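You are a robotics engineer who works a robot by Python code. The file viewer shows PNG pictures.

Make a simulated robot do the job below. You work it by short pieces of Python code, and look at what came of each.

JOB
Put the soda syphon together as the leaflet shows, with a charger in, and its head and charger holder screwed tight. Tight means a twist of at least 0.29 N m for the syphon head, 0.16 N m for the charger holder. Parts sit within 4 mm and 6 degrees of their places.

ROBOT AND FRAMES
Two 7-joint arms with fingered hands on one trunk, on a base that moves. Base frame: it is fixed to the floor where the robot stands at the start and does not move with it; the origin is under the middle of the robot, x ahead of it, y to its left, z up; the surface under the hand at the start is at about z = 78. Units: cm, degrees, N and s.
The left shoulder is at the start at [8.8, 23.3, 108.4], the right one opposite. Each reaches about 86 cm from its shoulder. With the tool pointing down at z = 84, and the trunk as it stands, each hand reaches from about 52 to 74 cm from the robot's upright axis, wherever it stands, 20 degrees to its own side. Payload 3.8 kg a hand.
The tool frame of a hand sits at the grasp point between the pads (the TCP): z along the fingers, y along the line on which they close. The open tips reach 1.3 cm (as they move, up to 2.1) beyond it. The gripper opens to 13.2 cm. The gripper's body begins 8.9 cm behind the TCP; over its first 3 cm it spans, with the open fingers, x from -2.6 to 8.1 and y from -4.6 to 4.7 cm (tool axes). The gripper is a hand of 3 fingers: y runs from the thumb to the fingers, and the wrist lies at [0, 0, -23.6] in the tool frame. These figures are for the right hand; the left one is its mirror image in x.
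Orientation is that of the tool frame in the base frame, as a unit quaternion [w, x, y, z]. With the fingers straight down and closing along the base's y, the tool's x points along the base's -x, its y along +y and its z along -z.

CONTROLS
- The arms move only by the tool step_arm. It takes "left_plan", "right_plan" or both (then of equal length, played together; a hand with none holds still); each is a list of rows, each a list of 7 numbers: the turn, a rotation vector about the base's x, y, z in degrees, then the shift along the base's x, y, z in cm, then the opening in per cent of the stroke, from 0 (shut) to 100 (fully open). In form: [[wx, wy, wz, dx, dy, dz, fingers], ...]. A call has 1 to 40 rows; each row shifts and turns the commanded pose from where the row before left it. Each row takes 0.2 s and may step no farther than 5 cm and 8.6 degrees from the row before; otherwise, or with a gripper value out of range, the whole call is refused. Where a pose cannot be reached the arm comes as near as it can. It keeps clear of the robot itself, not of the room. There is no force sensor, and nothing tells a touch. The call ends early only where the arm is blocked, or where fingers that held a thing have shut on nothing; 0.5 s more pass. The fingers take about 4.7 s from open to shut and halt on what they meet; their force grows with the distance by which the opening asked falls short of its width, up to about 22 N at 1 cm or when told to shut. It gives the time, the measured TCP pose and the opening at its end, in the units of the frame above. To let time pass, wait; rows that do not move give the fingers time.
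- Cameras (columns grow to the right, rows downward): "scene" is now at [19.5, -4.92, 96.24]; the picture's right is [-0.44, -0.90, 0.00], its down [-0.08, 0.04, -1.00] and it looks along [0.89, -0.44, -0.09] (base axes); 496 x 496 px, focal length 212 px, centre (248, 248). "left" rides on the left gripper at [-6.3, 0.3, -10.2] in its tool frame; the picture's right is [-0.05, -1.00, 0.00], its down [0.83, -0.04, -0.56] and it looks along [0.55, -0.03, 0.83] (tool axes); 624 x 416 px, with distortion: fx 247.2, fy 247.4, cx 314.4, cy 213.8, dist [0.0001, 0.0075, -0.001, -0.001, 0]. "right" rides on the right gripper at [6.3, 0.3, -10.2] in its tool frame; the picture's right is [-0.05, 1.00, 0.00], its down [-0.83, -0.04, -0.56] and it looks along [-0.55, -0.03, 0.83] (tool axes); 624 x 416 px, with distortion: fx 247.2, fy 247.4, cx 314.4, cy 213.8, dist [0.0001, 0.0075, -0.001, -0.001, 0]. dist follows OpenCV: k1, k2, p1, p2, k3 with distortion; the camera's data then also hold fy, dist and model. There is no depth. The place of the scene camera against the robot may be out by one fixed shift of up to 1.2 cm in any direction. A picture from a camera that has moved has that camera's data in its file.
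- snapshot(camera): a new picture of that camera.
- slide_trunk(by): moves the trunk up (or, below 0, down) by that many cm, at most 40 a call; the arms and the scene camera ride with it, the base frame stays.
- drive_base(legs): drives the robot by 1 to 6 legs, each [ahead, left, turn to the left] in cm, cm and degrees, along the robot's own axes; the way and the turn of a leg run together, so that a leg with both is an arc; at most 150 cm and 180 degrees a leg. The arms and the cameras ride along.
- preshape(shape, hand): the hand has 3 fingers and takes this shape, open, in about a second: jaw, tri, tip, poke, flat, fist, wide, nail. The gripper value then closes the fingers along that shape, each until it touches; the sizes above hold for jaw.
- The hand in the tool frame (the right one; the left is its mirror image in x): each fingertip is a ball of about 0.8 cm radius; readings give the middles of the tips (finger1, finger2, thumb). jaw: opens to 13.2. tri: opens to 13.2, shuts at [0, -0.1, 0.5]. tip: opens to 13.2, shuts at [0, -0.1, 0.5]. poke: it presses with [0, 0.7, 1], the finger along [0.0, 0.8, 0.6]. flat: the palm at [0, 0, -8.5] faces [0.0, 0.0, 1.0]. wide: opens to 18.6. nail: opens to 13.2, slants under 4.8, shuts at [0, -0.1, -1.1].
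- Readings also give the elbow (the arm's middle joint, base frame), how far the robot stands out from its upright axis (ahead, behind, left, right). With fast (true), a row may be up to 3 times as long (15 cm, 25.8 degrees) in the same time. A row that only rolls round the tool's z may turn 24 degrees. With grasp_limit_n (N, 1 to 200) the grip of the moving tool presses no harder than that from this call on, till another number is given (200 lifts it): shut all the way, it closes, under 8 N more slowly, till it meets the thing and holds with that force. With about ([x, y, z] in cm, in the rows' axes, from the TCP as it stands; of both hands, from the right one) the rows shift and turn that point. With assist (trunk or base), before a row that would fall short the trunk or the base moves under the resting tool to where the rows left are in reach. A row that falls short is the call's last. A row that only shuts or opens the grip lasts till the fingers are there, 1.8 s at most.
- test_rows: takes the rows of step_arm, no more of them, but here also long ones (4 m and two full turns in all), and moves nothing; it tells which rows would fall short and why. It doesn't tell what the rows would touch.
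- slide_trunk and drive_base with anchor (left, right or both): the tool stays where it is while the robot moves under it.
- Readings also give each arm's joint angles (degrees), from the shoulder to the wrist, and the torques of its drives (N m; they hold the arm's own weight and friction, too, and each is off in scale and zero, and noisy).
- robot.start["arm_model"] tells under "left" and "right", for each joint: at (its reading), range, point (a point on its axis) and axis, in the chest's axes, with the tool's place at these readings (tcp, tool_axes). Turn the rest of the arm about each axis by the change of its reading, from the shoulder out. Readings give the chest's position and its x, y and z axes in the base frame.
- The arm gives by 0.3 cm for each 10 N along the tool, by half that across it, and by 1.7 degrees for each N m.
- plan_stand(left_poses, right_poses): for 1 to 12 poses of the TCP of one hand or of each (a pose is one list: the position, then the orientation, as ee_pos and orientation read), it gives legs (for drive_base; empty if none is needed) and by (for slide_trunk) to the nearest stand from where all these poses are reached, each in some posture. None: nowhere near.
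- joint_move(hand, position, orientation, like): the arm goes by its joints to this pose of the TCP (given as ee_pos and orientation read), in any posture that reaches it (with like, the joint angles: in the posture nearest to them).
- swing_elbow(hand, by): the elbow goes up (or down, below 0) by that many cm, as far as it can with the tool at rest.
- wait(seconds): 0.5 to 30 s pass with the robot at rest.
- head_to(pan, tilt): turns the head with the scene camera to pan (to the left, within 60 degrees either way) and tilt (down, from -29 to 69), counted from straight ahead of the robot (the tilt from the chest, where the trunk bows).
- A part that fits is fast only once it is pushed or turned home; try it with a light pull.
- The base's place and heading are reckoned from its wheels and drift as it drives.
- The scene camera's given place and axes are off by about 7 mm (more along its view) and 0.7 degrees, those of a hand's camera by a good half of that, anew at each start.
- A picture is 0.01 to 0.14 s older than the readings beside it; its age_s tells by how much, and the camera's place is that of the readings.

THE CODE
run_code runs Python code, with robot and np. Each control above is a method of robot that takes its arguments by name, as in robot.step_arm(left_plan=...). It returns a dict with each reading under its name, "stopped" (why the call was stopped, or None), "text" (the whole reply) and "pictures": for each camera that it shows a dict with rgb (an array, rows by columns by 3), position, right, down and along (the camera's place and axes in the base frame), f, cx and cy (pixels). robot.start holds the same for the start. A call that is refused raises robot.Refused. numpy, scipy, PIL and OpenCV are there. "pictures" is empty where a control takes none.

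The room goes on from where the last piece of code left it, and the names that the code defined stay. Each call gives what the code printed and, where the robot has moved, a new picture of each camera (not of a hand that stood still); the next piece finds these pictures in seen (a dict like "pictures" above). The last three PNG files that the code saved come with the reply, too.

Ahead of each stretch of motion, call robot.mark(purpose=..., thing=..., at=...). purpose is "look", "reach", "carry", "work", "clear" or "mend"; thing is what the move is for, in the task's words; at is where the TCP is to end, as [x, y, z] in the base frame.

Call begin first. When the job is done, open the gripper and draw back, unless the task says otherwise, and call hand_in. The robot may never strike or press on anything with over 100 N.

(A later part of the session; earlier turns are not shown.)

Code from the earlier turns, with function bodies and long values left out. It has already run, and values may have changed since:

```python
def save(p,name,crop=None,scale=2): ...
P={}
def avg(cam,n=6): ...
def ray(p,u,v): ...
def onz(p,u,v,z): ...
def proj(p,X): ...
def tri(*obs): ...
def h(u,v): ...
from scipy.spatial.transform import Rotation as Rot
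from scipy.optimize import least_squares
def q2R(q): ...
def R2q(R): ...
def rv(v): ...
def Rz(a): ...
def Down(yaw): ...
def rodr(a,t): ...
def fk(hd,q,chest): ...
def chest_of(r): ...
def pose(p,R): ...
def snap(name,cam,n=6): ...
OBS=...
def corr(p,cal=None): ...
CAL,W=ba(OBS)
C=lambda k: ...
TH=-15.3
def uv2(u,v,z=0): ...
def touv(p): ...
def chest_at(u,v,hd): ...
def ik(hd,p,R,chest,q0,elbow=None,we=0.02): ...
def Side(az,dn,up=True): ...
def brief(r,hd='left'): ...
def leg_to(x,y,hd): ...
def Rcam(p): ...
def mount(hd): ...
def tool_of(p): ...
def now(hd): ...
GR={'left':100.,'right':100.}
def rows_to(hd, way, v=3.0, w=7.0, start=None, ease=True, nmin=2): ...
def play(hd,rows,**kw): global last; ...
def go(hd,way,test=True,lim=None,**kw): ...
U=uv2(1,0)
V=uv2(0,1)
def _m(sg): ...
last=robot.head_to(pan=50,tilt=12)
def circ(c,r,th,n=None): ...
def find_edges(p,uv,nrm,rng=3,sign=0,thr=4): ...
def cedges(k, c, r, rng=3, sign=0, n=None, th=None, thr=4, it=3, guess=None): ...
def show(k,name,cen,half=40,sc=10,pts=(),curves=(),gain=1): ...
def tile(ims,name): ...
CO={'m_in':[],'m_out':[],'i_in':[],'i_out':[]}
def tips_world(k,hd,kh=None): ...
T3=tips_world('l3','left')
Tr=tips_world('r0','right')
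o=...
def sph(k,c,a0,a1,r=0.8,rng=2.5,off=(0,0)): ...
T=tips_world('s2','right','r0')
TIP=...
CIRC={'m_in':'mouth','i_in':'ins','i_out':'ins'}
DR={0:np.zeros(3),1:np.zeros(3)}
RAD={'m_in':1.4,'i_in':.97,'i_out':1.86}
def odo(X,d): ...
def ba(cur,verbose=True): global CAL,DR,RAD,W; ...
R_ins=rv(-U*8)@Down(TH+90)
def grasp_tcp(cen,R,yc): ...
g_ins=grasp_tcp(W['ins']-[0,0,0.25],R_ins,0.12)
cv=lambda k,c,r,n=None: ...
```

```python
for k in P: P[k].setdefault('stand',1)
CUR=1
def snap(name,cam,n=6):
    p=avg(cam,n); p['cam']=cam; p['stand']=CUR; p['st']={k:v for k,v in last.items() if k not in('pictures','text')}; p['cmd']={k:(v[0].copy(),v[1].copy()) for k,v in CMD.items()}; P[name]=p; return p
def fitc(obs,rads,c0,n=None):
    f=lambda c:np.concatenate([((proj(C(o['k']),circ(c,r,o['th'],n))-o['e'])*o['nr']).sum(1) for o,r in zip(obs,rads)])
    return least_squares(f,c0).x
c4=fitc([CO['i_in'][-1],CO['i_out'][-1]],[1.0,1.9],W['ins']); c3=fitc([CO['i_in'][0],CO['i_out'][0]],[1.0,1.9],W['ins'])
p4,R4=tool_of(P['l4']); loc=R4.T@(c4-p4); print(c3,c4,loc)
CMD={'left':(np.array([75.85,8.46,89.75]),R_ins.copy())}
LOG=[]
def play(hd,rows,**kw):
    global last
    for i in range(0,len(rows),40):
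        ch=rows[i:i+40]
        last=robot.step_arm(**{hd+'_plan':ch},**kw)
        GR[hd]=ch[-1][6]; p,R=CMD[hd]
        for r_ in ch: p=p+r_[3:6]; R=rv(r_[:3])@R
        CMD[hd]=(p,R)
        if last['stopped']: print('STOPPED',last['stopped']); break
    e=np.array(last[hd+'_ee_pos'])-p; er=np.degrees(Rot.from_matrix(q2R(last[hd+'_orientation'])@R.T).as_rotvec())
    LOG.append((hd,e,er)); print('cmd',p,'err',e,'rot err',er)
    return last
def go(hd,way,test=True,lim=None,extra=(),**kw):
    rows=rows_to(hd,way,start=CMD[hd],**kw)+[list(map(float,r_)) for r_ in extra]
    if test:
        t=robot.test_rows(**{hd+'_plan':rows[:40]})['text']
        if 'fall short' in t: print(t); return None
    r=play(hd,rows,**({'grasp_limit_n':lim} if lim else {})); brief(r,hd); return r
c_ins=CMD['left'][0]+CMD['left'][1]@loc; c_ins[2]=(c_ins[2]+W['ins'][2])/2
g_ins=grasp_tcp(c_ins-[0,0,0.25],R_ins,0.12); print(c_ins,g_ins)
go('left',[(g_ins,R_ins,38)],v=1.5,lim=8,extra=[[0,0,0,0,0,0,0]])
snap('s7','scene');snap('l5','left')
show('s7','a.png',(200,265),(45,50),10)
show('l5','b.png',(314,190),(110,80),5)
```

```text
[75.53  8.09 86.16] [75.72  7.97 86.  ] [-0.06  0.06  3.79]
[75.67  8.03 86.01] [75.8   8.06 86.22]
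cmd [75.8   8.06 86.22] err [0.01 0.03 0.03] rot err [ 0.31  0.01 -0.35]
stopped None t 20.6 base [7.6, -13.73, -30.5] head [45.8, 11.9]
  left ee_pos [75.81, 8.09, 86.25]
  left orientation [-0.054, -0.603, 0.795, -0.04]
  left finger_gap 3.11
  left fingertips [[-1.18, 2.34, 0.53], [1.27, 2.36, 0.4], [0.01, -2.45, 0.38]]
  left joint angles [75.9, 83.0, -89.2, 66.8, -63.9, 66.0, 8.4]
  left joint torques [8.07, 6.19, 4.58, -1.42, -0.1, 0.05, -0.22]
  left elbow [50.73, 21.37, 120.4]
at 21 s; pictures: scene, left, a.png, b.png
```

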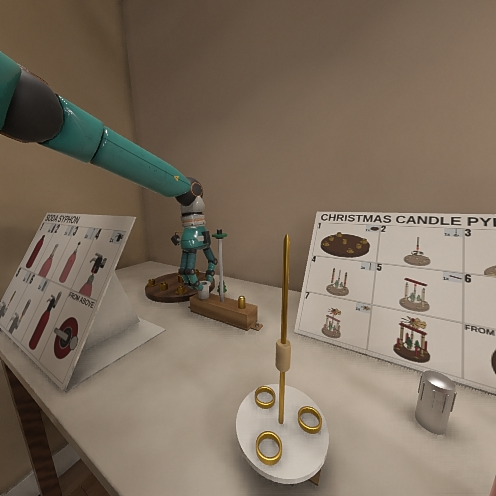

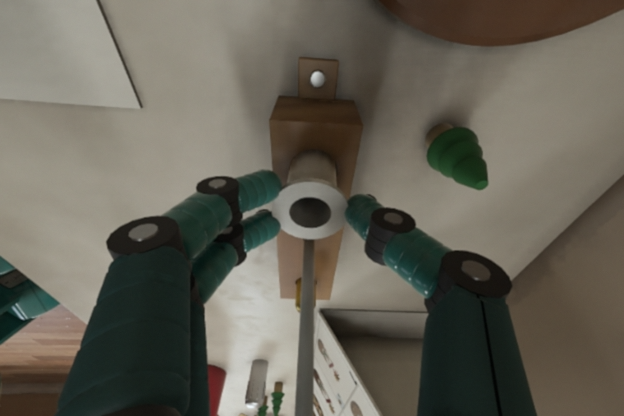

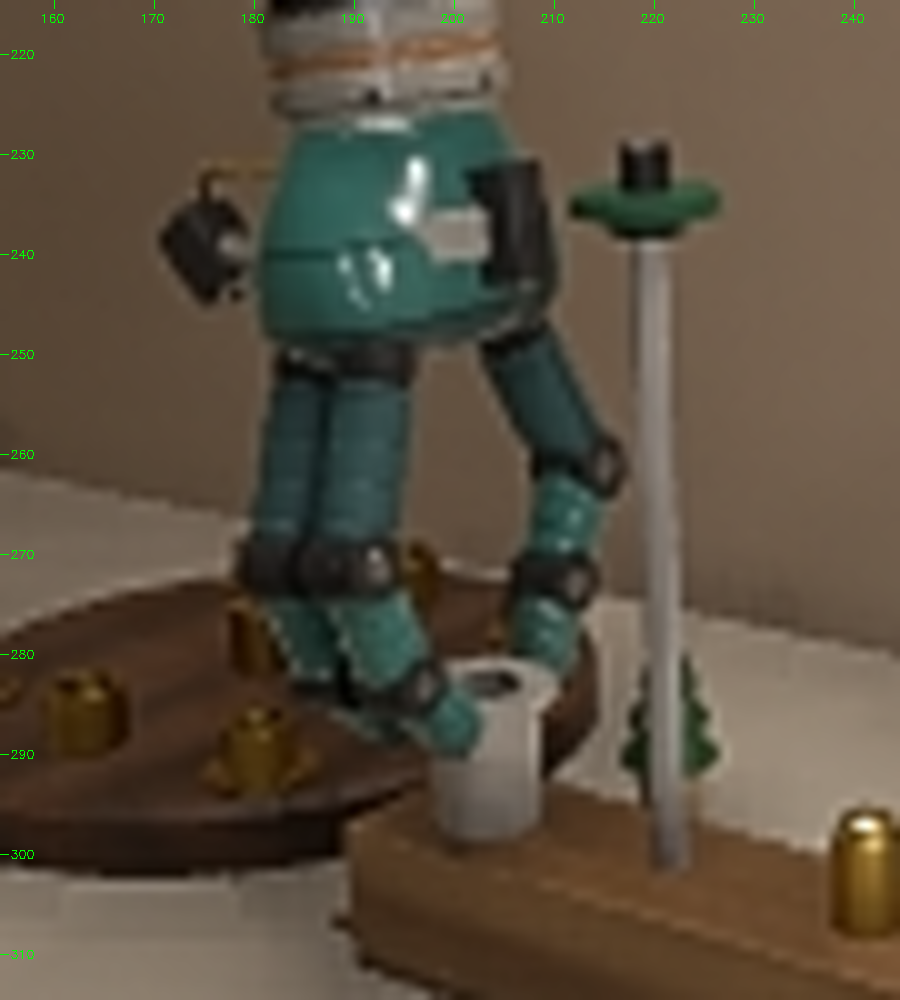

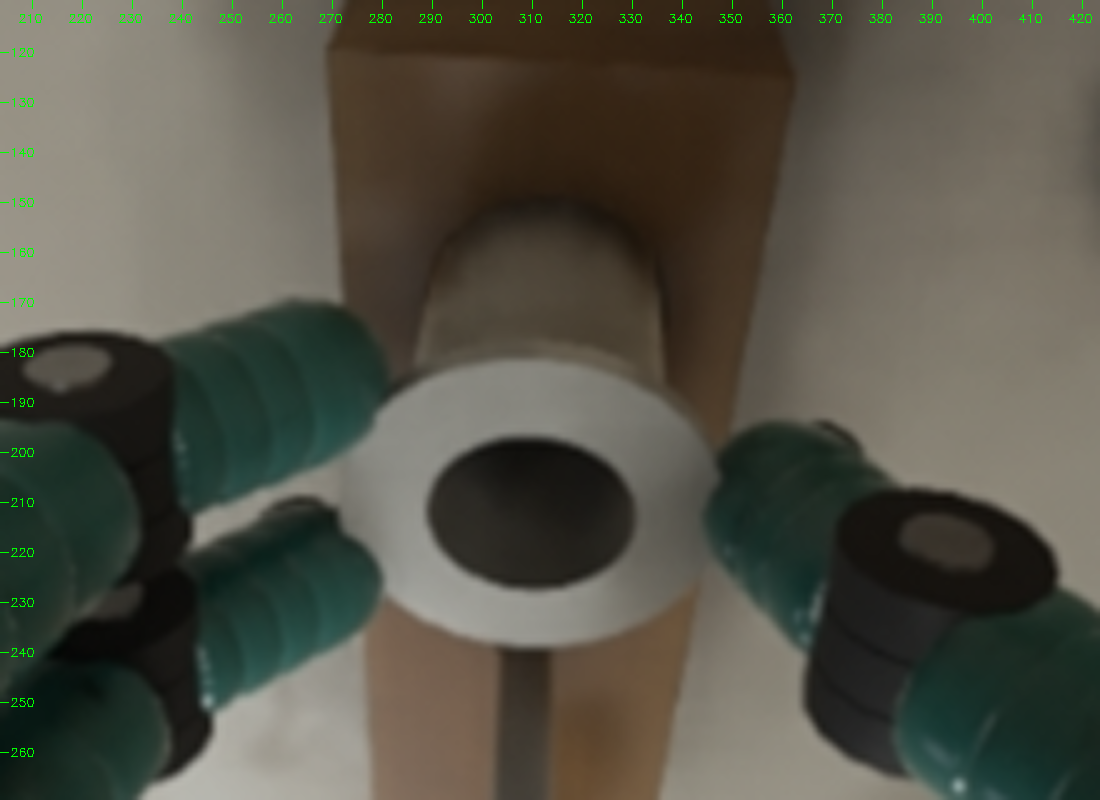

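```python
o5=cedges('l5',c_ins,1.0,sign=1,guess=(310,212)); p5,R5=tool_of(P['l5']); print('in tool',R5.T@(fitc([o5],[1.0],c_ins)-p5))
robot.mark(purpose='carry',thing='neck insert',at=[41.5,-36.9,101.5])
Rb=Rz(-20)@R_ins
M=W['mouth'].copy()
g=CMD['left'][0].copy()
go('left',[(g+[0,0,5.5],None,None)],v=1.2)
snap('l6','left');snap('s8','scene')
show('s8','a.png',(200,265),(45,50),10)
if last['left_finger_gap']>2.8:
    go('left',[(g+[0,0,19]+V*0.8-U*1.5,None,None),(uv2(64,20,114),Rz(-5)@R_ins,None),(uv2(55,-4,115.5),Rz(-13)@R_ins,None),(M+[0.5,3,13.5],Rb,None),(M+[0,0,11],Rb,None)])
    last=robot.head_to(pan=-5,tilt=5)
    save(snap('s9','scene'),'b.png');save(snap('l7','left'),'c.png')
```

```text
l5 shift [ 1.41 -1.32] r 1.02 n 48 rms 0.17
in tool [0.08 0.16 0.09]
cmd [75.8   8.06 91.72] err [-0.04  0.14  0.04] rot err [ 0.31  0.01 -0.35]
stopped None t 22.3 base [7.6, -13.73, -30.5] head [45.8, 11.9]
  left ee_pos [75.76, 8.2, 91.76]
  left orientation [-0.054, -0.603, 0.795, -0.04]
  left finger_gap 3.1
  left fingertips [[-1.18, 2.34, 0.53], [1.27, 2.36, 0.4], [0.01, -2.45, 0.38]]
  left joint angles [80.8, 86.7, -87.4, 69.4, -65.1, 72.3, 10.3]
  left joint torques [8.0, 5.31, 5.03, -1.46, -0.1, 0.12, -0.22]
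  left elbow [49.91, 22.6, 122.68]
cmd [ 41.52 -36.89 111.56] err [-0.08 -0.04 -0.  ] rot err [-0.16  0.04 -0.28]
stopped None t 28.4 base [7.6, -13.73, -30.5] head [45.8, 11.9]
  left ee_pos [41.44, -36.93, 111.56]
  left orientation [-0.063, -0.456, 0.887, -0.033]
  left finger_gap 3.16
  left fingertips [[-1.18, 2.34, 0.53], [1.27, 2.36, 0.4], [0.01, -2.45, 0.38]]
  left joint angles [119.2, 41.1, -78.1, 93.1, -63.8, 83.9, 72.8]
  left joint torques [10.16, 3.48, 5.54, -1.68, -0.24, -0.16, -0.17]
  left elbow [50.1, -4.89, 132.78]
at 30 s; pictures: scene, left, a.png, b.png, c.png
```

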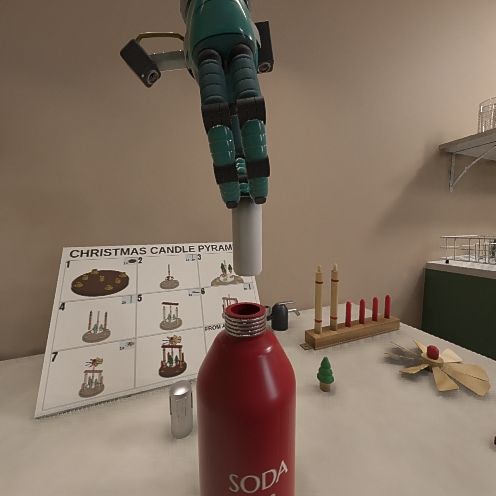

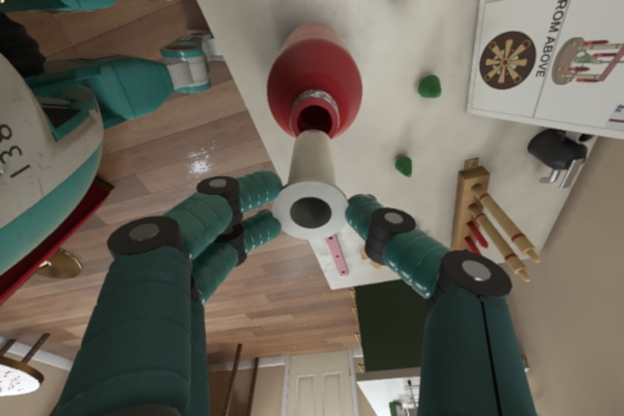

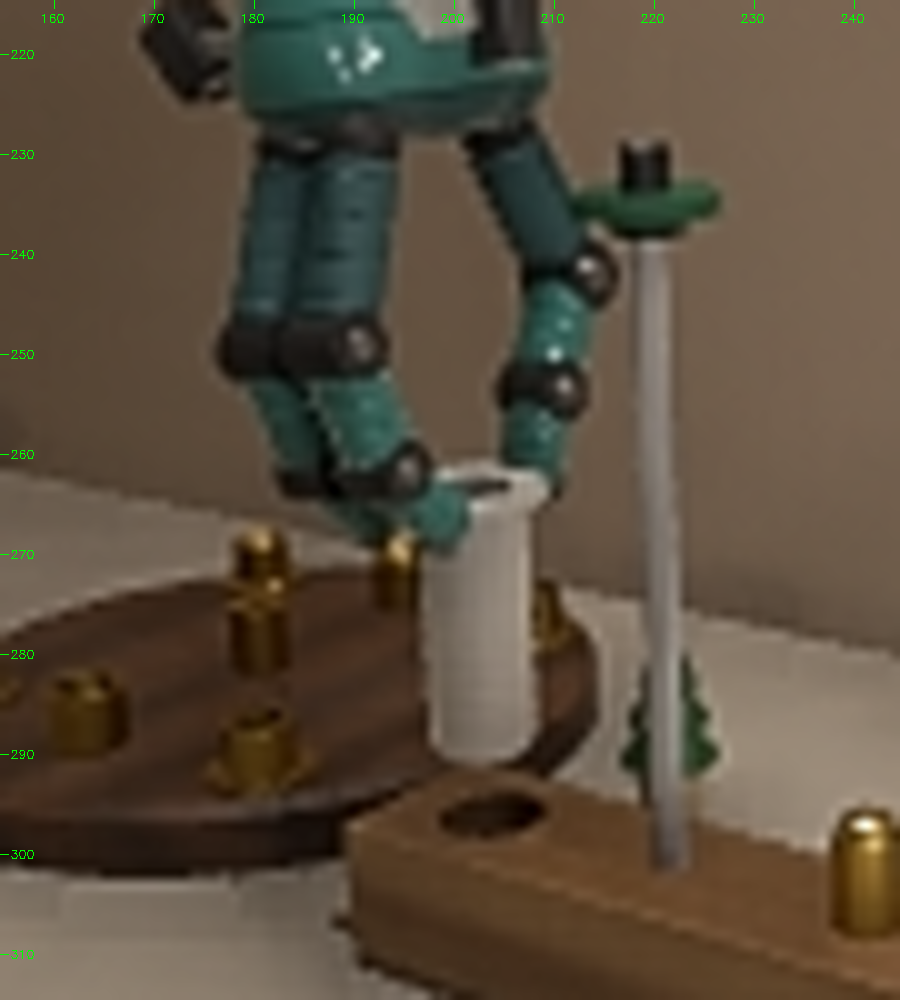

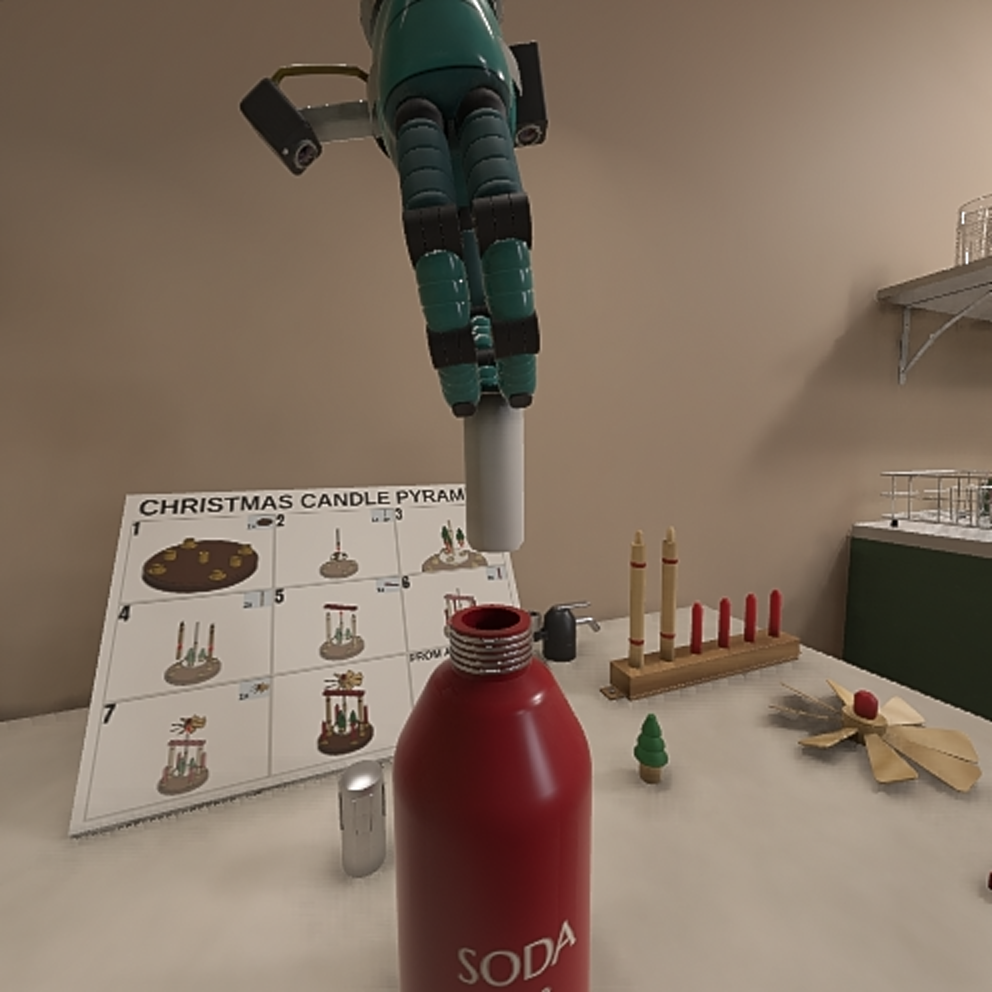

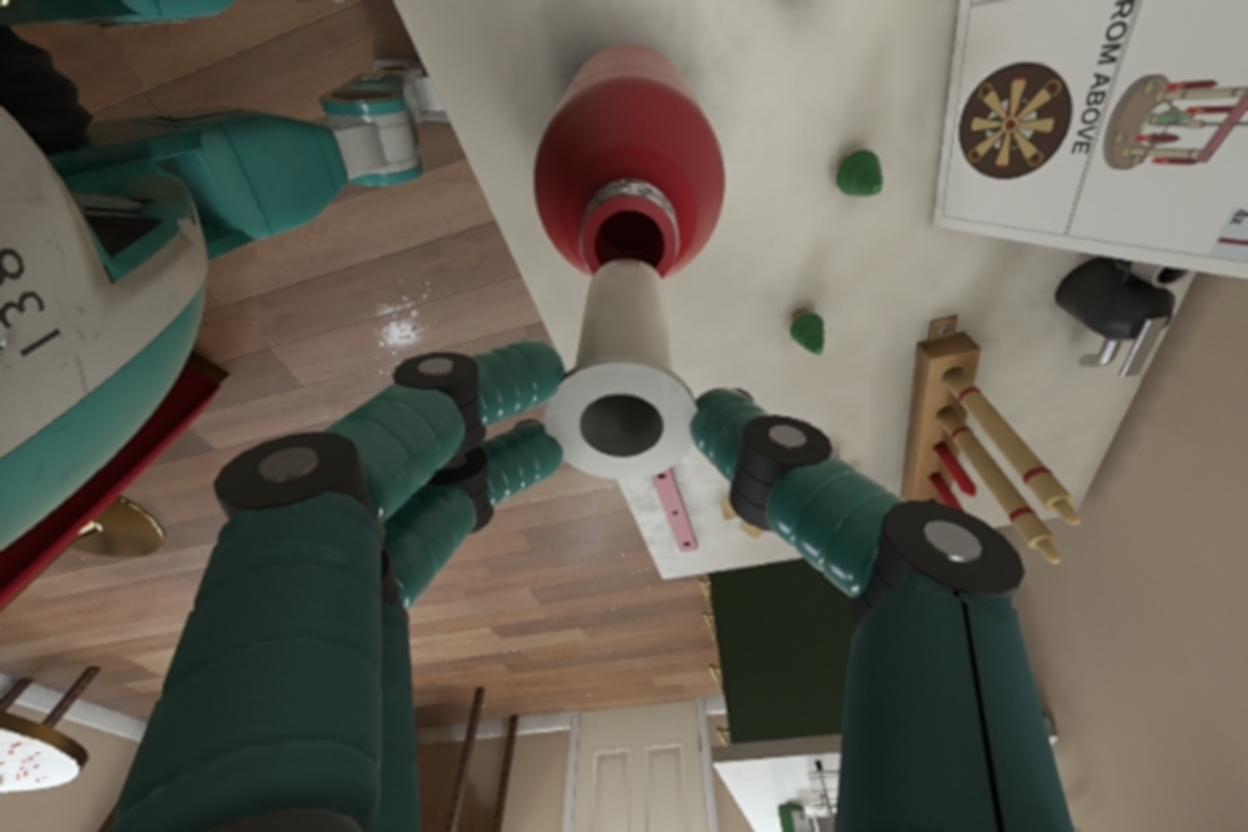

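```python
Z=np.array([0,0,1.])
def cyl(k,p0,r,ss,ax=Z,rng=4,thr=3,sides=(-1,1)):
    # lateral offset of an upright cylinder's two outlines, against the axis through p0
    p=C(k); v=p0-p['position']; lat=np.cross(v,ax); lat/=np.linalg.norm(lat); fw=np.cross(ax,lat); dist=v@fw
    out=[];E=[]
    for sg in sides:
        X=p0+np.outer(ss,ax)+sg*r*lat; uv=proj(p,X); t=proj(p,X+ax*0.01)-uv; nr=np.stack([t[:,1],-t[:,0]],1); nr/=np.linalg.norm(nr,axis=1)[:,None]
        e,ok=find_edges(p,uv,nr,rng,0,thr)
        for a in e[ok]:
            o,d=ray(p,*a); Y=o+d*dist/(d@fw)-p0; out.append((Y@ax,Y@lat,sg));E.append(a)
    A=np.array(out); sm=np.mean(ss)
    f=lambda x:x[0]+x[1]*(A[:,0]-sm)+x[2]*A[:,2]-A[:,1]
    x=least_squares(f,[0,0,r],loss='soft_l1',f_scale=0.02).x
    x=least_squares(f,x,loss='cauchy',f_scale=0.02).x
    ok=abs(f(x))<0.06
    print(k,'lat',lat,'off %.3f at %.1f slope %.2f deg r %.3f n %d/%d'%(x[0],sm,np.degrees(x[1]),x[2]*np.cos(np.arctan(x[2]/dist)),ok.sum(),len(ok)))
    return dict(lat=lat,off=lambda s_:x[0]+x[1]*(s_-sm),slope=x[1],r=x[2],e=np.array(E)[ok])
om_s=cedges('s9',M,1.41,sign=1,rng=2.5); om_l=cedges('l7',M,1.41,sign=1,rng=2.5,th=np.radians(np.arange(-65,175,6.)))
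Ms=fitc([om_s],[1.408],M);Ml=fitc([om_l],[1.408],M);print(Ms,Ml)
a=cyl('s9',Ms,1.3,np.linspace(4.3,9.3,20),rng=5); b=cyl('l7',Ml,1.3,np.linspace(4.8,8.8,20),rng=5)
a2=cyl('s9',Ms,4.7,np.linspace(-17,-8,20),rng=5)
for q in (a,b): print('bottom',q['off'](3.6),'top',q['off'](10.9))
oi=cedges('l7',M+[0,0,10.9],1.0,sign=1,guess=(310,212)); print(fitc([oi],[1.0],M+[0,0,10.9])-Ml)
tile([show('s9',None,(246,265),(35,75),7,[a['e'],om_s['e']]),show('l7',None,(314,165),(50,75),7,[b['e'],om_l['e']])],'a.png')
```

```text
s9 shift [ 0.71 -0.42] r 1.418 n 35 rms 0.12
l7 shift [-1.06  0.04] r 1.426 n 40 rms 0.1
[ 41.35 -36.86 100.66] [ 41.49 -36.76 100.81]
s9 lat [-0.58 -0.82  0.  ] off 0.248 at 6.8 slope -0.19 deg r 1.369 n 38/40
l7 lat [-0.83  0.55  0.  ] off 0.114 at 6.8 slope 0.28 deg r 1.297 n 32/40
s9 lat [-0.58 -0.82  0.  ] off 0.003 at -12.5 slope 0.04 deg r 4.818 n 40/40
bottom 0.25916793644530733 top 0.23455315599511303
bottom 0.0987448898975492 top 0.13382485084479995
l7 shift [-4.39  2.48] r 1.013 n 48 rms 0.17
[-0.13  0.03 10.89]
at 30 s; pictures: a.png
```

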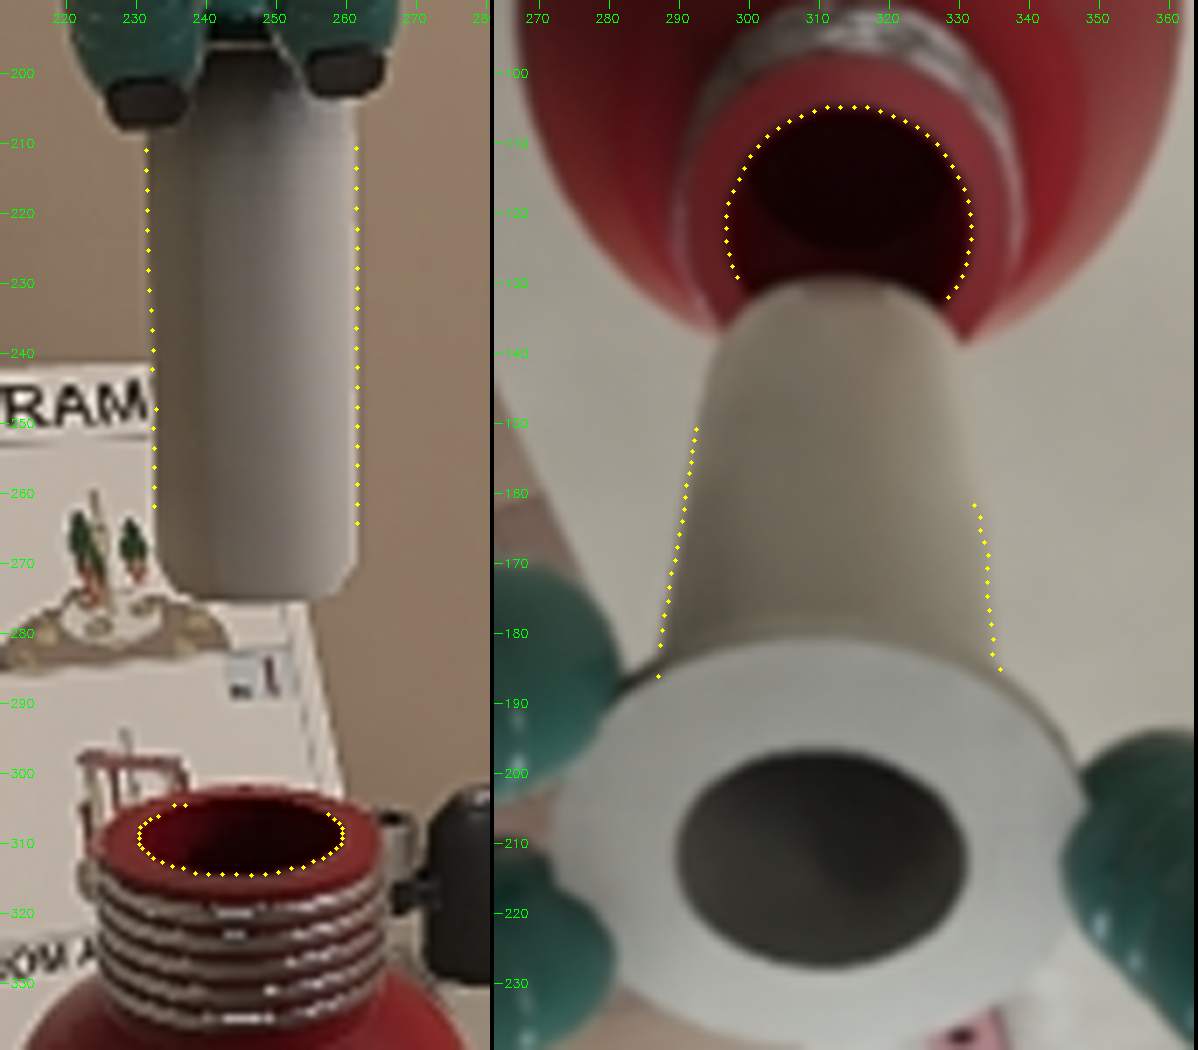

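```python
def solve_off(*items):
    A=np.array([q['lat'][:2] for q,s_ in items]);b=np.array([q['off'](s_) for q,s_ in items]); return np.r_[np.linalg.lstsq(A,b,rcond=None)[0],0]
d=solve_off((a,3.6),(b,3.6)); print(d)
go('left',[(CMD['left'][0]-d-[0,0,3.1],None,None)],v=1.2)
snap('s10','scene');snap('l8','left')
om_s=cedges('s10',Ms,1.41,sign=1,rng=2,th=np.radians(np.arange(35,255,5.)));Ms2=Ms+a['lat']*((fitc([om_s],[1.408],Ms)-Ms)@a['lat'])
a=cyl('s10',Ms2,1.33,np.linspace(1.2,6.2,20),rng=3)
om_l=cedges('l8',Ml,1.95,rng=2.0,th=np.radians(np.arange(-55,165,5.))); Ml2=Ml+b['lat']*((fitc([om_l],[om_l['r']],Ml)-Ml)@b['lat'])
b=cyl('l8',Ml2,1.3,np.linspace(1.2,5.7,20),rng=3)
for q in (a,b): print('bottom',q['off'](.4),'top',q['off'](7.8))
tile([show('s10',None,(246,285),(35,60),8,[a['e'],om_s['e']]),show('l8',None,(314,165),(50,60),8,[b['e'],om_l['e']])],'a.png')
```

```text
[-0.22 -0.16  0.  ]
cmd [ 41.74 -36.73 108.46] err [0.03 0.07 0.17] rot err [-0.16  0.04 -0.28]
stopped None t 31.4 base [7.6, -13.73, -30.5] head [-5.0, 5.1]
  left ee_pos [41.77, -36.66, 108.63]
  left orientation [-0.063, -0.456, 0.887, -0.033]
  left finger_gap 3.16
  left fingertips [[-1.18, 2.34, 0.53], [1.27, 2.36, 0.4], [0.01, -2.45, 0.38]]
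  left joint angles [116.6, 41.2, -79.5, 95.8, -66.4, 80.9, 73.9]
  left joint torques [10.33, 3.58, 5.48, -1.53, -0.24, -0.16, -0.17]
  left elbow [50.7, -4.78, 131.62]
s10 shift [-0.02 -0.01] r 1.408 n 44 rms 0.12
s10 lat [-0.58 -0.82  0.  ] off 0.052 at 3.7 slope -0.18 deg r 1.369 n 34/40
l8 shift [ 0.85 -0.89] r 1.881 n 36 rms 0.25
l8 lat [-0.83  0.55  0.  ] off 0.079 at 3.5 slope 0.48 deg r 1.337 n 28/36
bottom 0.06270662224583468 top 0.03897397779118255
bottom 0.05361789366019587 top 0.11510530228648304
at 31 s; pictures: scene, left, a.png
```

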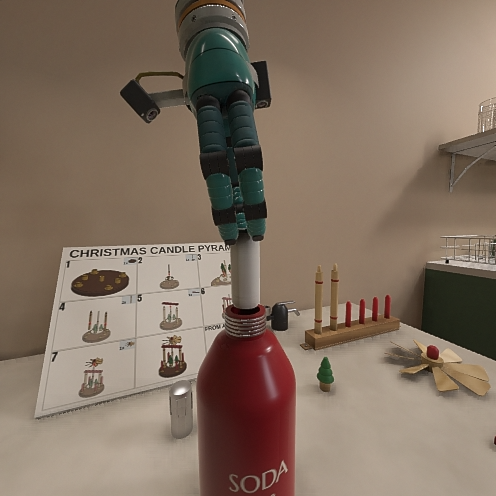

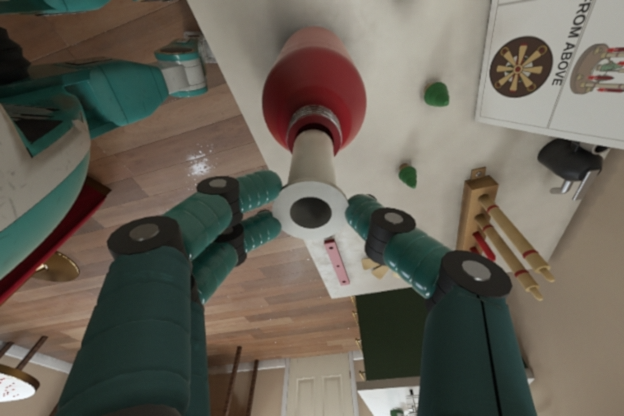

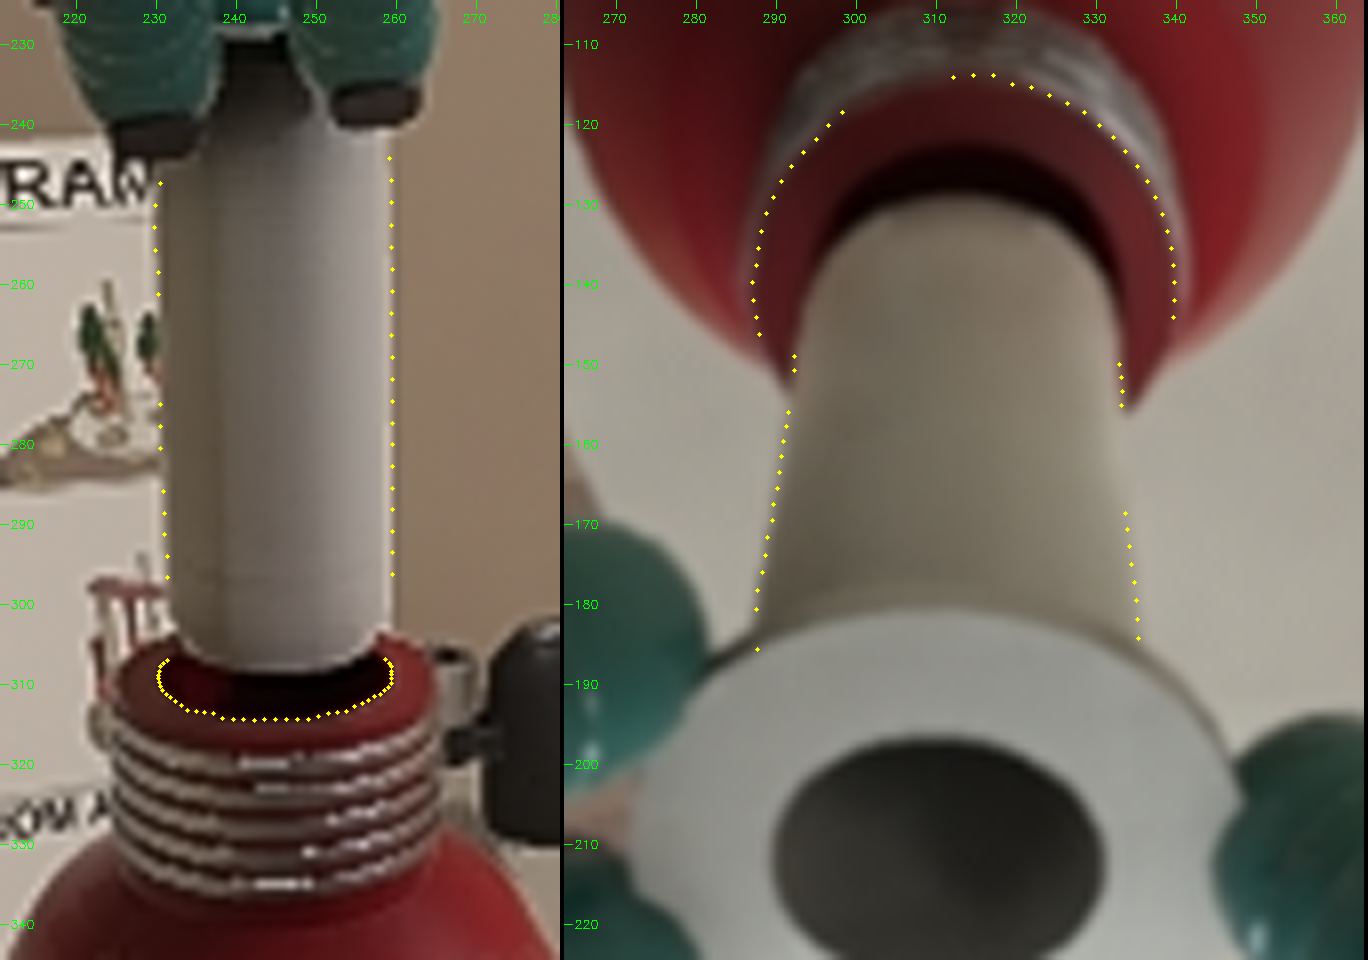

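```python
d=a['lat']*0.05+b['lat']*0.08
p=CMD['left'][0]-d
go('left',[(p-[0,0,0.4],None,None),(p-[0,0,7.0],None,None)],v=0.8)
snap('s11','scene');snap('l9','left')
tile([show('s11',None,(246,300),(45,50),8),show('l9',None,(314,200),(60,50),8)],'a.png')
oi=cedges('l9',Ml+[0,0,.8],1.0,sign=1,guess=(310,212)); print(oi['cen'],fitc([oi],[1.0],Ml+[0,0,.8]))
a2=cyl('s11',Ms,4.8,np.linspace(-17,-8,20),rng=3)
```

```text
cmd [ 41.83 -36.73 101.46] err [ 0.06 -0.15  0.05] rot err [-0.16  0.04 -0.28]
stopped None t 33.9 base [7.6, -13.73, -30.5] head [-5.0, 5.1]
  left ee_pos [41.89, -36.88, 101.51]
  left orientation [-0.063, -0.456, 0.887, -0.033]
  left finger_gap 3.16
  left fingertips [[-1.18, 2.34, 0.53], [1.27, 2.36, 0.4], [0.01, -2.45, 0.38]]
  left joint angles [112.2, 40.0, -84.5, 99.2, -72.1, 73.6, 75.5]
  left joint torques [10.4, 2.77, 5.5, -0.75, -0.29, -0.14, -0.16]
  left elbow [51.57, -5.39, 128.76]
l9 shift [ 3.17 -3.06] r 1.023 n 48 rms 0.15
[310.21 213.2 ] [ 41.76 -36.63 101.67]
s11 lat [-0.58 -0.82  0.  ] off 0.006 at -12.5 slope 0.06 deg r 4.819 n 39/40
at 34 s; pictures: scene, left, a.png
```

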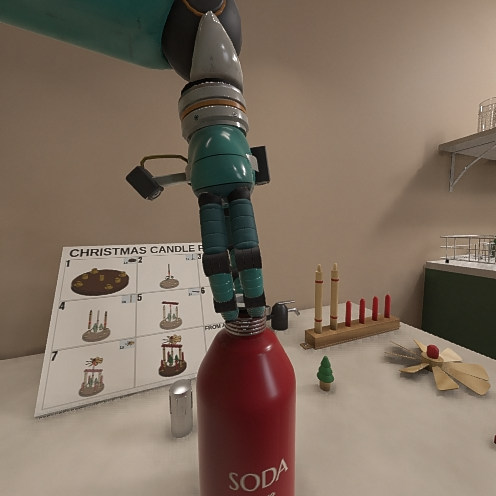

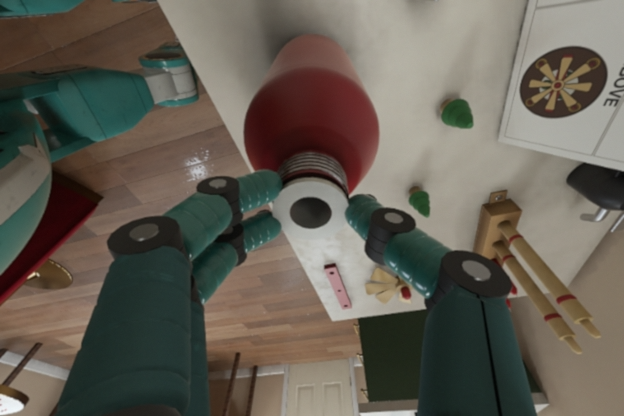

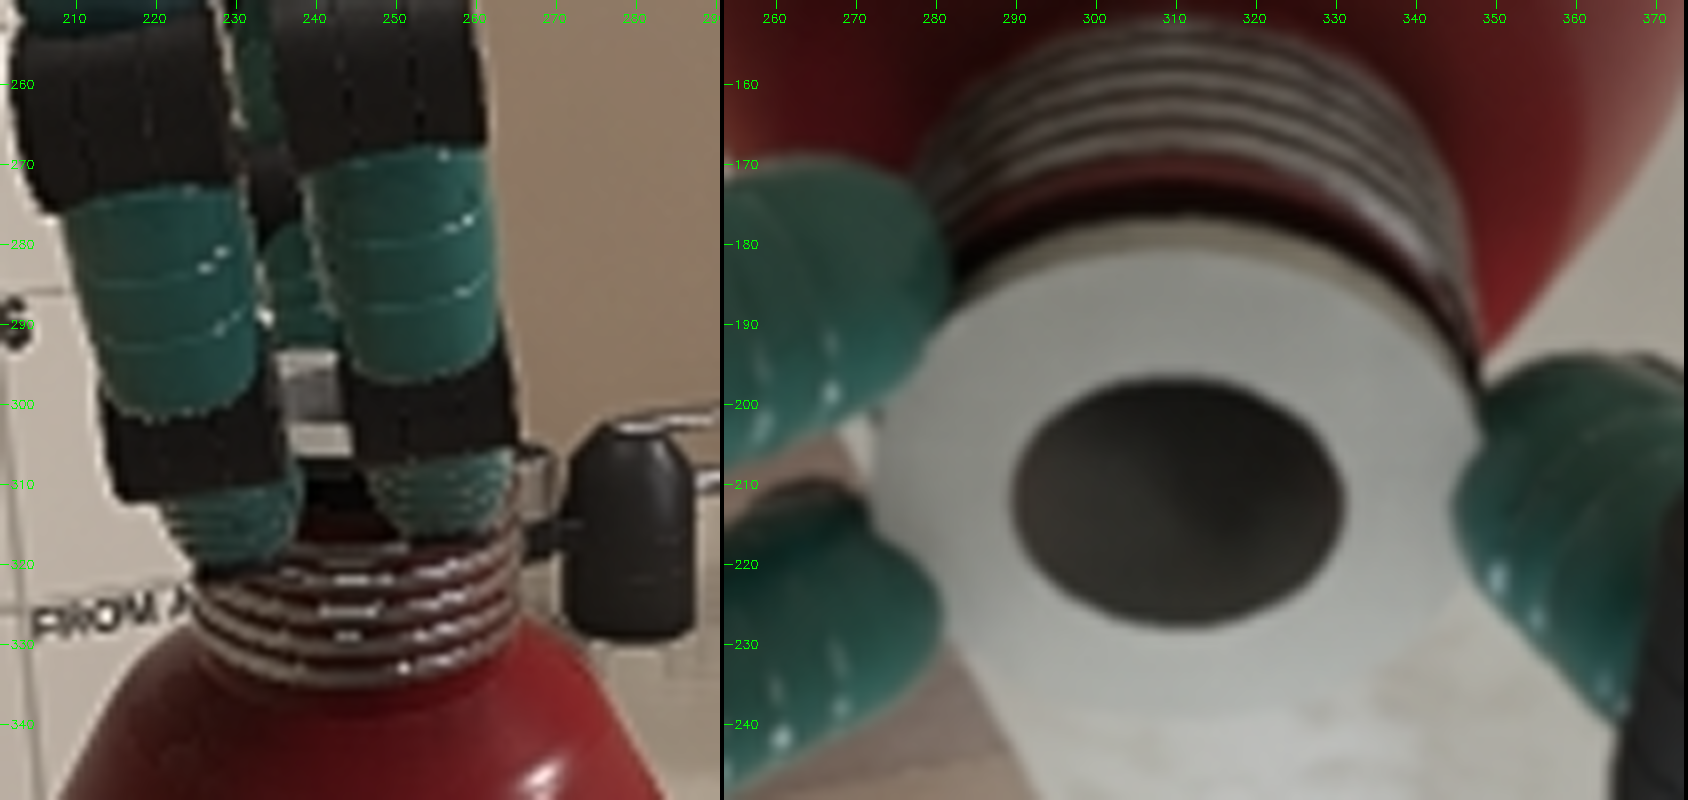

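```python
go('left',[(CMD['left'][0]-[0,0,0.5],None,None)],v=0.5,ease=False)
XY_B=CMD['left'][0]+CMD['left'][1]@np.array([0.08,0.16,0.09]); print('bottle axis in command frame',XY_B)
robot.mark(purpose='clear',thing='neck insert',at=[41.8,-36.7,107])
play('left',[[0,0,0,0,0,0,40]])
go('left',[(CMD['left'][0]+[0,0,6],None,None)],v=2)
snap('s12','scene');snap('l10','left')
tile([show('s12',None,(246,300),(45,50),8),show('l10',None,(314,160),(60,50),8)],'a.png')
```

```text
cmd [ 41.83 -36.73 100.96] err [-0.02 -0.01  0.24] rot err [-0.16  0.04 -0.28]
stopped None t 34.6 base [7.6, -13.73, -30.5] head [-5.0, 5.1]
  left ee_pos [41.81, -36.74, 101.2]
  left orientation [-0.063, -0.456, 0.887, -0.033]
  left finger_gap 3.13
  left fingertips [[-1.18, 2.34, 0.53], [1.27, 2.36, 0.4], [0.01, -2.45, 0.38]]
  left joint angles [111.8, 39.9, -84.7, 99.3, -72.5, 73.2, 75.6]
  left joint torques [9.69, 2.53, 4.78, -0.58, -0.24, -0.05, -0.22]
  left elbow [51.64, -5.47, 128.5]
bottle axis in command frame [ 41.65 -36.71 100.89]
cmd [ 41.83 -36.73 100.96] err [ 0.05 -0.02  0.13] rot err [-0.16  0.04 -0.28]
cmd [ 41.83 -36.73 106.96] err [-0.09 -0.1   0.13] rot err [-0.16  0.04 -0.28]
stopped None t 37.0 base [7.6, -13.73, -30.5] head [-5.0, 5.1]
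  left ee_pos [41.74, -36.83, 107.09]
  left orientation [-0.063, -0.456, 0.887, -0.033]
  left finger_gap 5.27
  left fingertips [[-1.14, 3.38, 0.43], [1.24, 3.46, 0.5], [0.03, -3.48, 0.32]]
  left joint angles [116.2, 41.4, -81.0, 96.8, -67.2, 79.0, 74.0]
  left joint torques [10.95, 2.97, 5.8, -1.86, -0.08, 0.03, -0.15]
  left elbow [50.99, -5.12, 131.42]
at 37 s; pictures: scene, left, a.png
```

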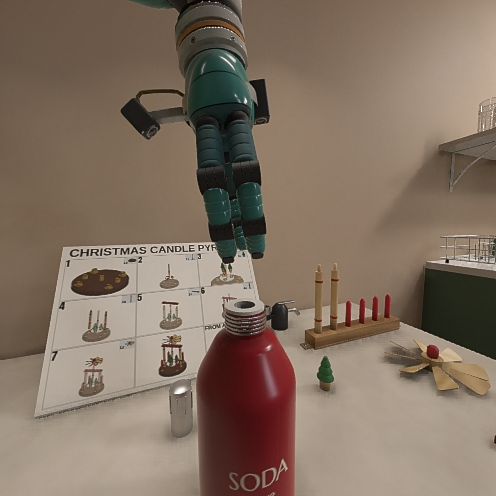

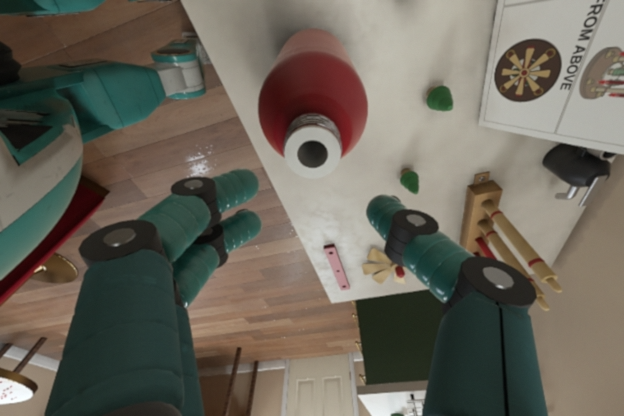

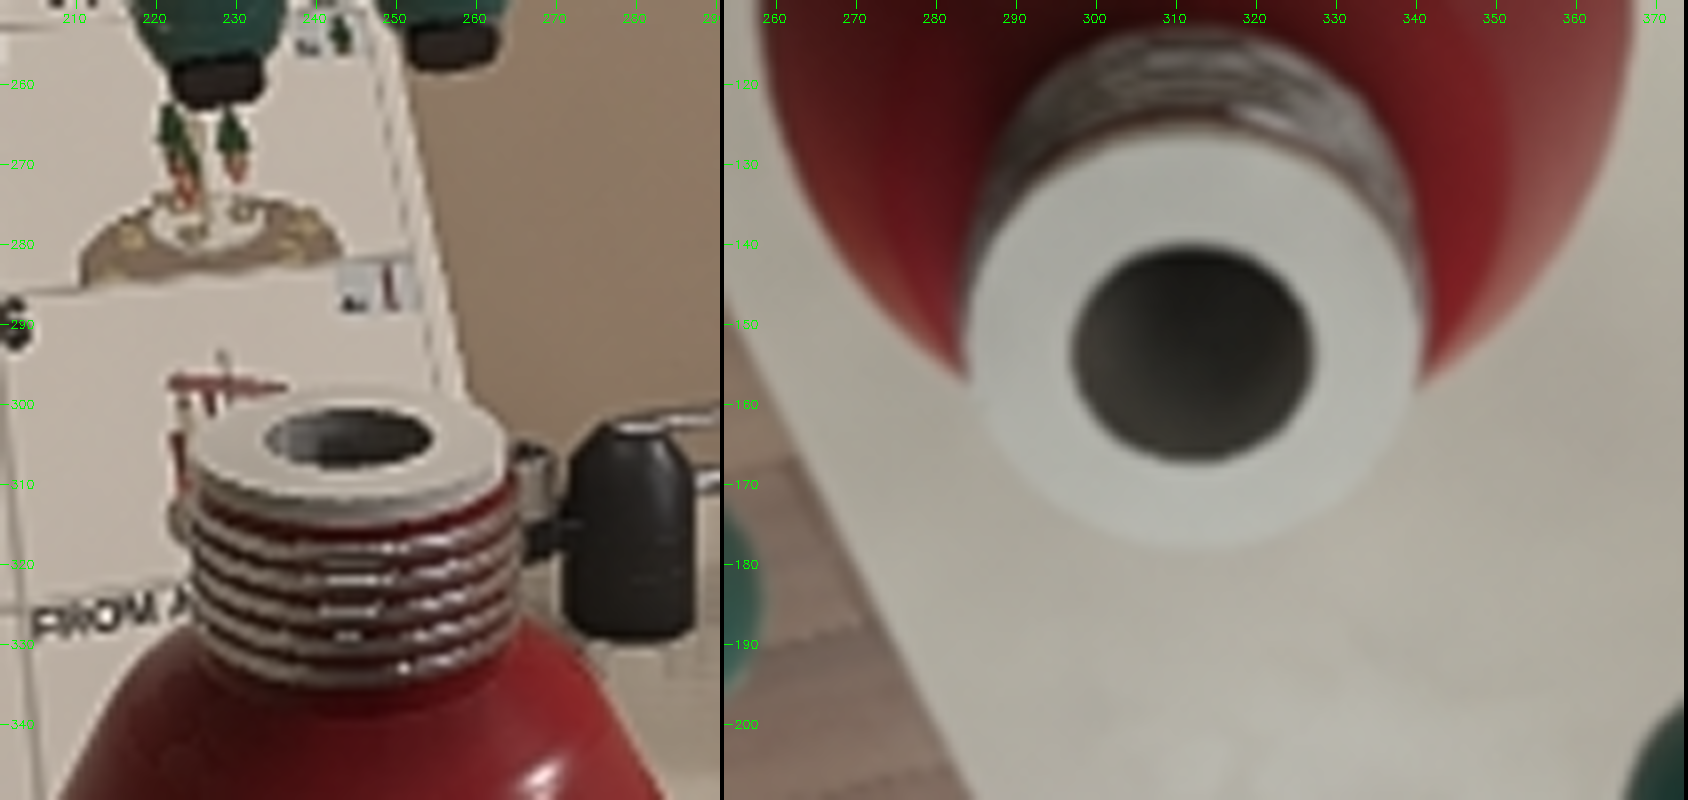

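```python
oi=cedges('s12',Ms+[0,0,.3],1.0,sign=1,guess=(244.2,304.3),rng=1.5)
def fitz(o,r,c0,lat):
    f=lambda x:((proj(C(o['k']),circ(c0+lat*x[0]+Z*x[1],x[2],o['th']))-o['e'])*o['nr']).sum(1)
    return least_squares(f,[0,0,r]).x
print(fitz(oi,1,Ms,a['lat']))
ol=cedges('l10',Ml+[0,0,.3],1.0,sign=1,guess=(312,153.5));ol2=cedges('l10',Ml+[0,0,.3],1.9,guess=(312,152.5),thr=1.5); print(fitc([ol,ol2],[1,1.9],Ml))
tile([show('s12',None,(246,312),(30,28),14,curves=[cv('s12',Ms,1.93)]),show('s9',None,(246,312),(30,28),14,curves=[cv('s9',Ms,1.93)])],'a.png')
# tube
Tt=W['tube'].copy()
for k,ss in [('s5',np.linspace(-17.5,-3.5,30)),('s1',np.linspace(-17.5,-3.5,30)),('l3',np.linspace(-17.5,-6.5,30)),('l4',np.linspace(-17.5,-4.5,30)),('l6',np.linspace(-7.5,-3.5,20))]:
    q=cyl(k,odo(Tt,DR[P[k]['stand']]),0.4,ss,rng=3.5 if k[0]=='l' else 1.5,thr=1.5); print('   top',q['off'](0),'bot',q['off'](-22))
```

```text
s12 shift [-0.74  0.  ] r 1.009 n 48 rms 0.12
[-0.07  0.3   1.01]
l10 shift [ 0.38 -0.87] r 1.002 n 48 rms 0.08
l10 shift [ 0.44 -1.16] r 1.888 n 48 rms 0.23
[ 41.52 -36.77 100.97]
s5 lat [ 0.38 -0.93  0.  ] off -0.043 at -10.5 slope 0.25 deg r 0.347 n 32/54
   top 0.0019307194075623424 bot -0.0925010333418061
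s1 lat [-0.02 -1.    0.  ] off 0.081 at -10.5 slope -0.04 deg r 0.247 n 52/58
   top 0.07407846568540032 bot 0.08909106508332679
l3 lat [-0.97  0.24  0.  ] off 0.116 at -12.0 slope 0.23 deg r 0.307 n 29/60
   top 0.16467698175837114 bot 0.07485103078788977
l4 lat [-0.96  0.27  0.  ] off -0.104 at -11.0 slope -0.14 deg r 0.401 n 41/56
   top -0.13160540010036778 bot -0.0769988247875667
l6 lat [-0.97  0.26  0.  ] off -0.058 at -5.5 slope -0.44 deg r 0.409 n 37/39
   top -0.1006273356971348 bot 0.06992248042444457
at 37 s; pictures: a.png
```

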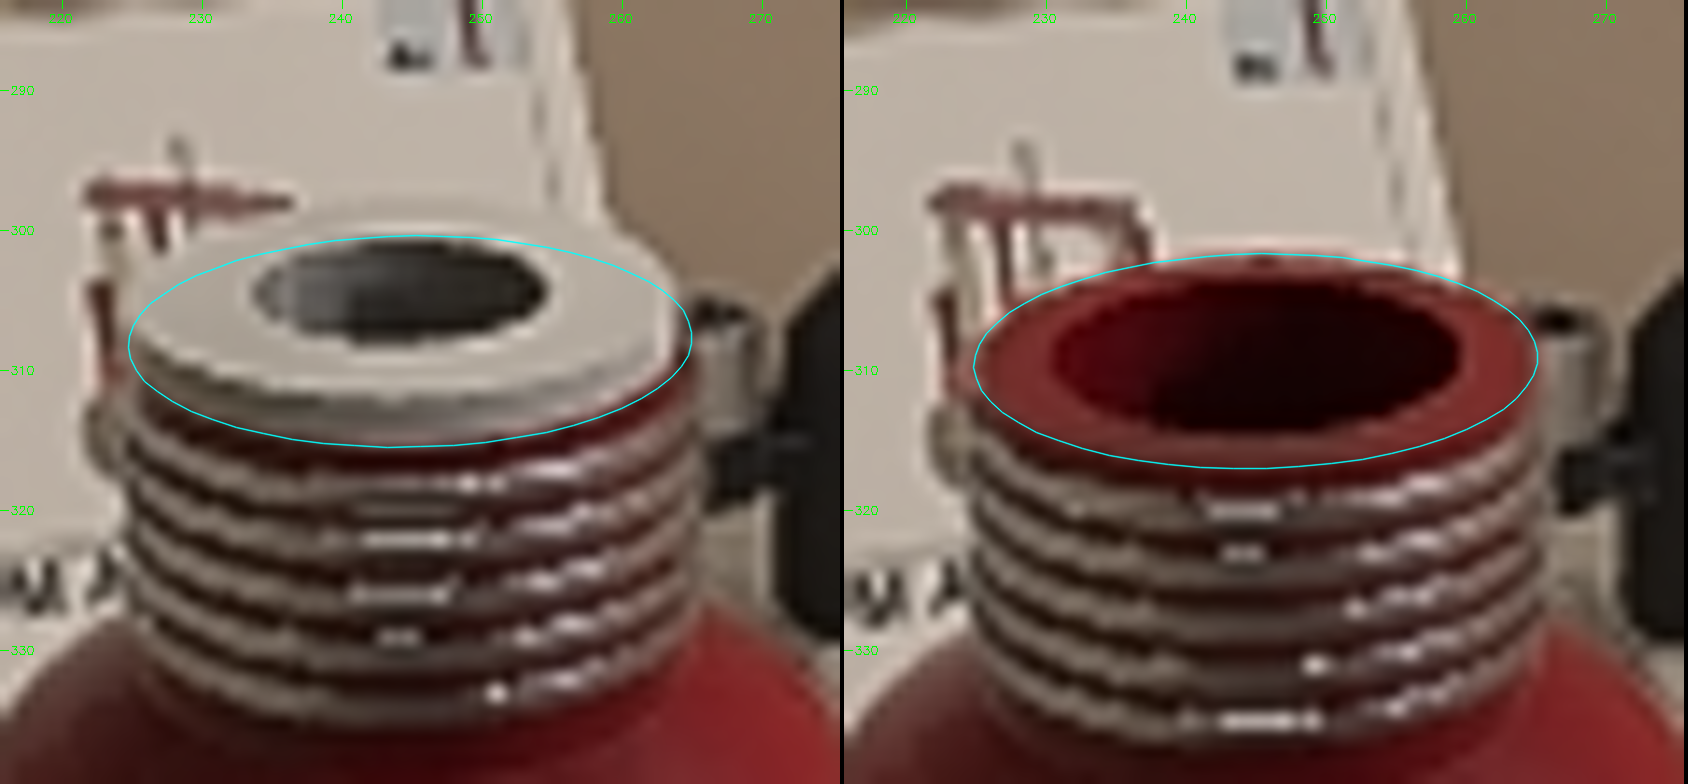

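```python
Tt=np.array([74.07,2.2,100.72])
Rt=Down(55)
robot.mark(purpose='reach',thing='riser tube',at=[74.1,2.2,99.7])
last=robot.head_to(pan=40,tilt=8)
g_t=grasp_tcp(Tt-[0,0,1.5],Rt,0.14)
go('left',[(uv2(56,-8,112),None,None),(g_t+[-1.5,-2,8],Rt,None),(g_t+[0,0,3.5],Rt,40)])
snap('s13','scene');snap('l11','left')
od=cedges('l11',Tt-[0,0,1.2],1.9,rng=3,th=np.radians(np.arange(145,330,5.)))
ot=cedges('l11',Tt,.6,rng=3,thr=2)
tile([show('s13',None,proj(C('s13'),Tt),(35,40),10),show('l11',None,(314,180),(60,50),8,[od['e'],ot['e']])],'a.png')
print(fitc([od],[1.9],Tt),fitc([ot],[.6],Tt))
```

```text
cmd [ 74.18   2.12 103.18] err [-0.08 -0.05  0.06] rot err [ 0.3   0.16 -0.49]
stopped None t 43.2 base [7.6, -13.73, -30.5] head [39.9, 8.1]
  left ee_pos [74.1, 2.07, 103.24]
  left orientation [0.0, -0.458, 0.889, 0.003]
  left finger_gap 5.25
  left fingertips [[-1.14, 3.38, 0.43], [1.24, 3.46, 0.5], [0.03, -3.48, 0.32]]
  left joint angles [96.9, 85.3, -84.9, 77.2, -75.1, 89.0, 7.3]
  left joint torques [8.57, 3.17, 5.46, -0.46, -0.24, -0.01, -0.16]
  left elbow [50.34, 20.2, 126.85]
l11 shift [-1.46  0.43] r 1.843 n 37 rms 0.08
l11 shift [-2.3   0.53] r 0.591 n 37 rms 0.32
[73.86  2.06 99.11] [ 73.89   2.18 100.56]
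at 43 s; pictures: scene, left, a.png
```

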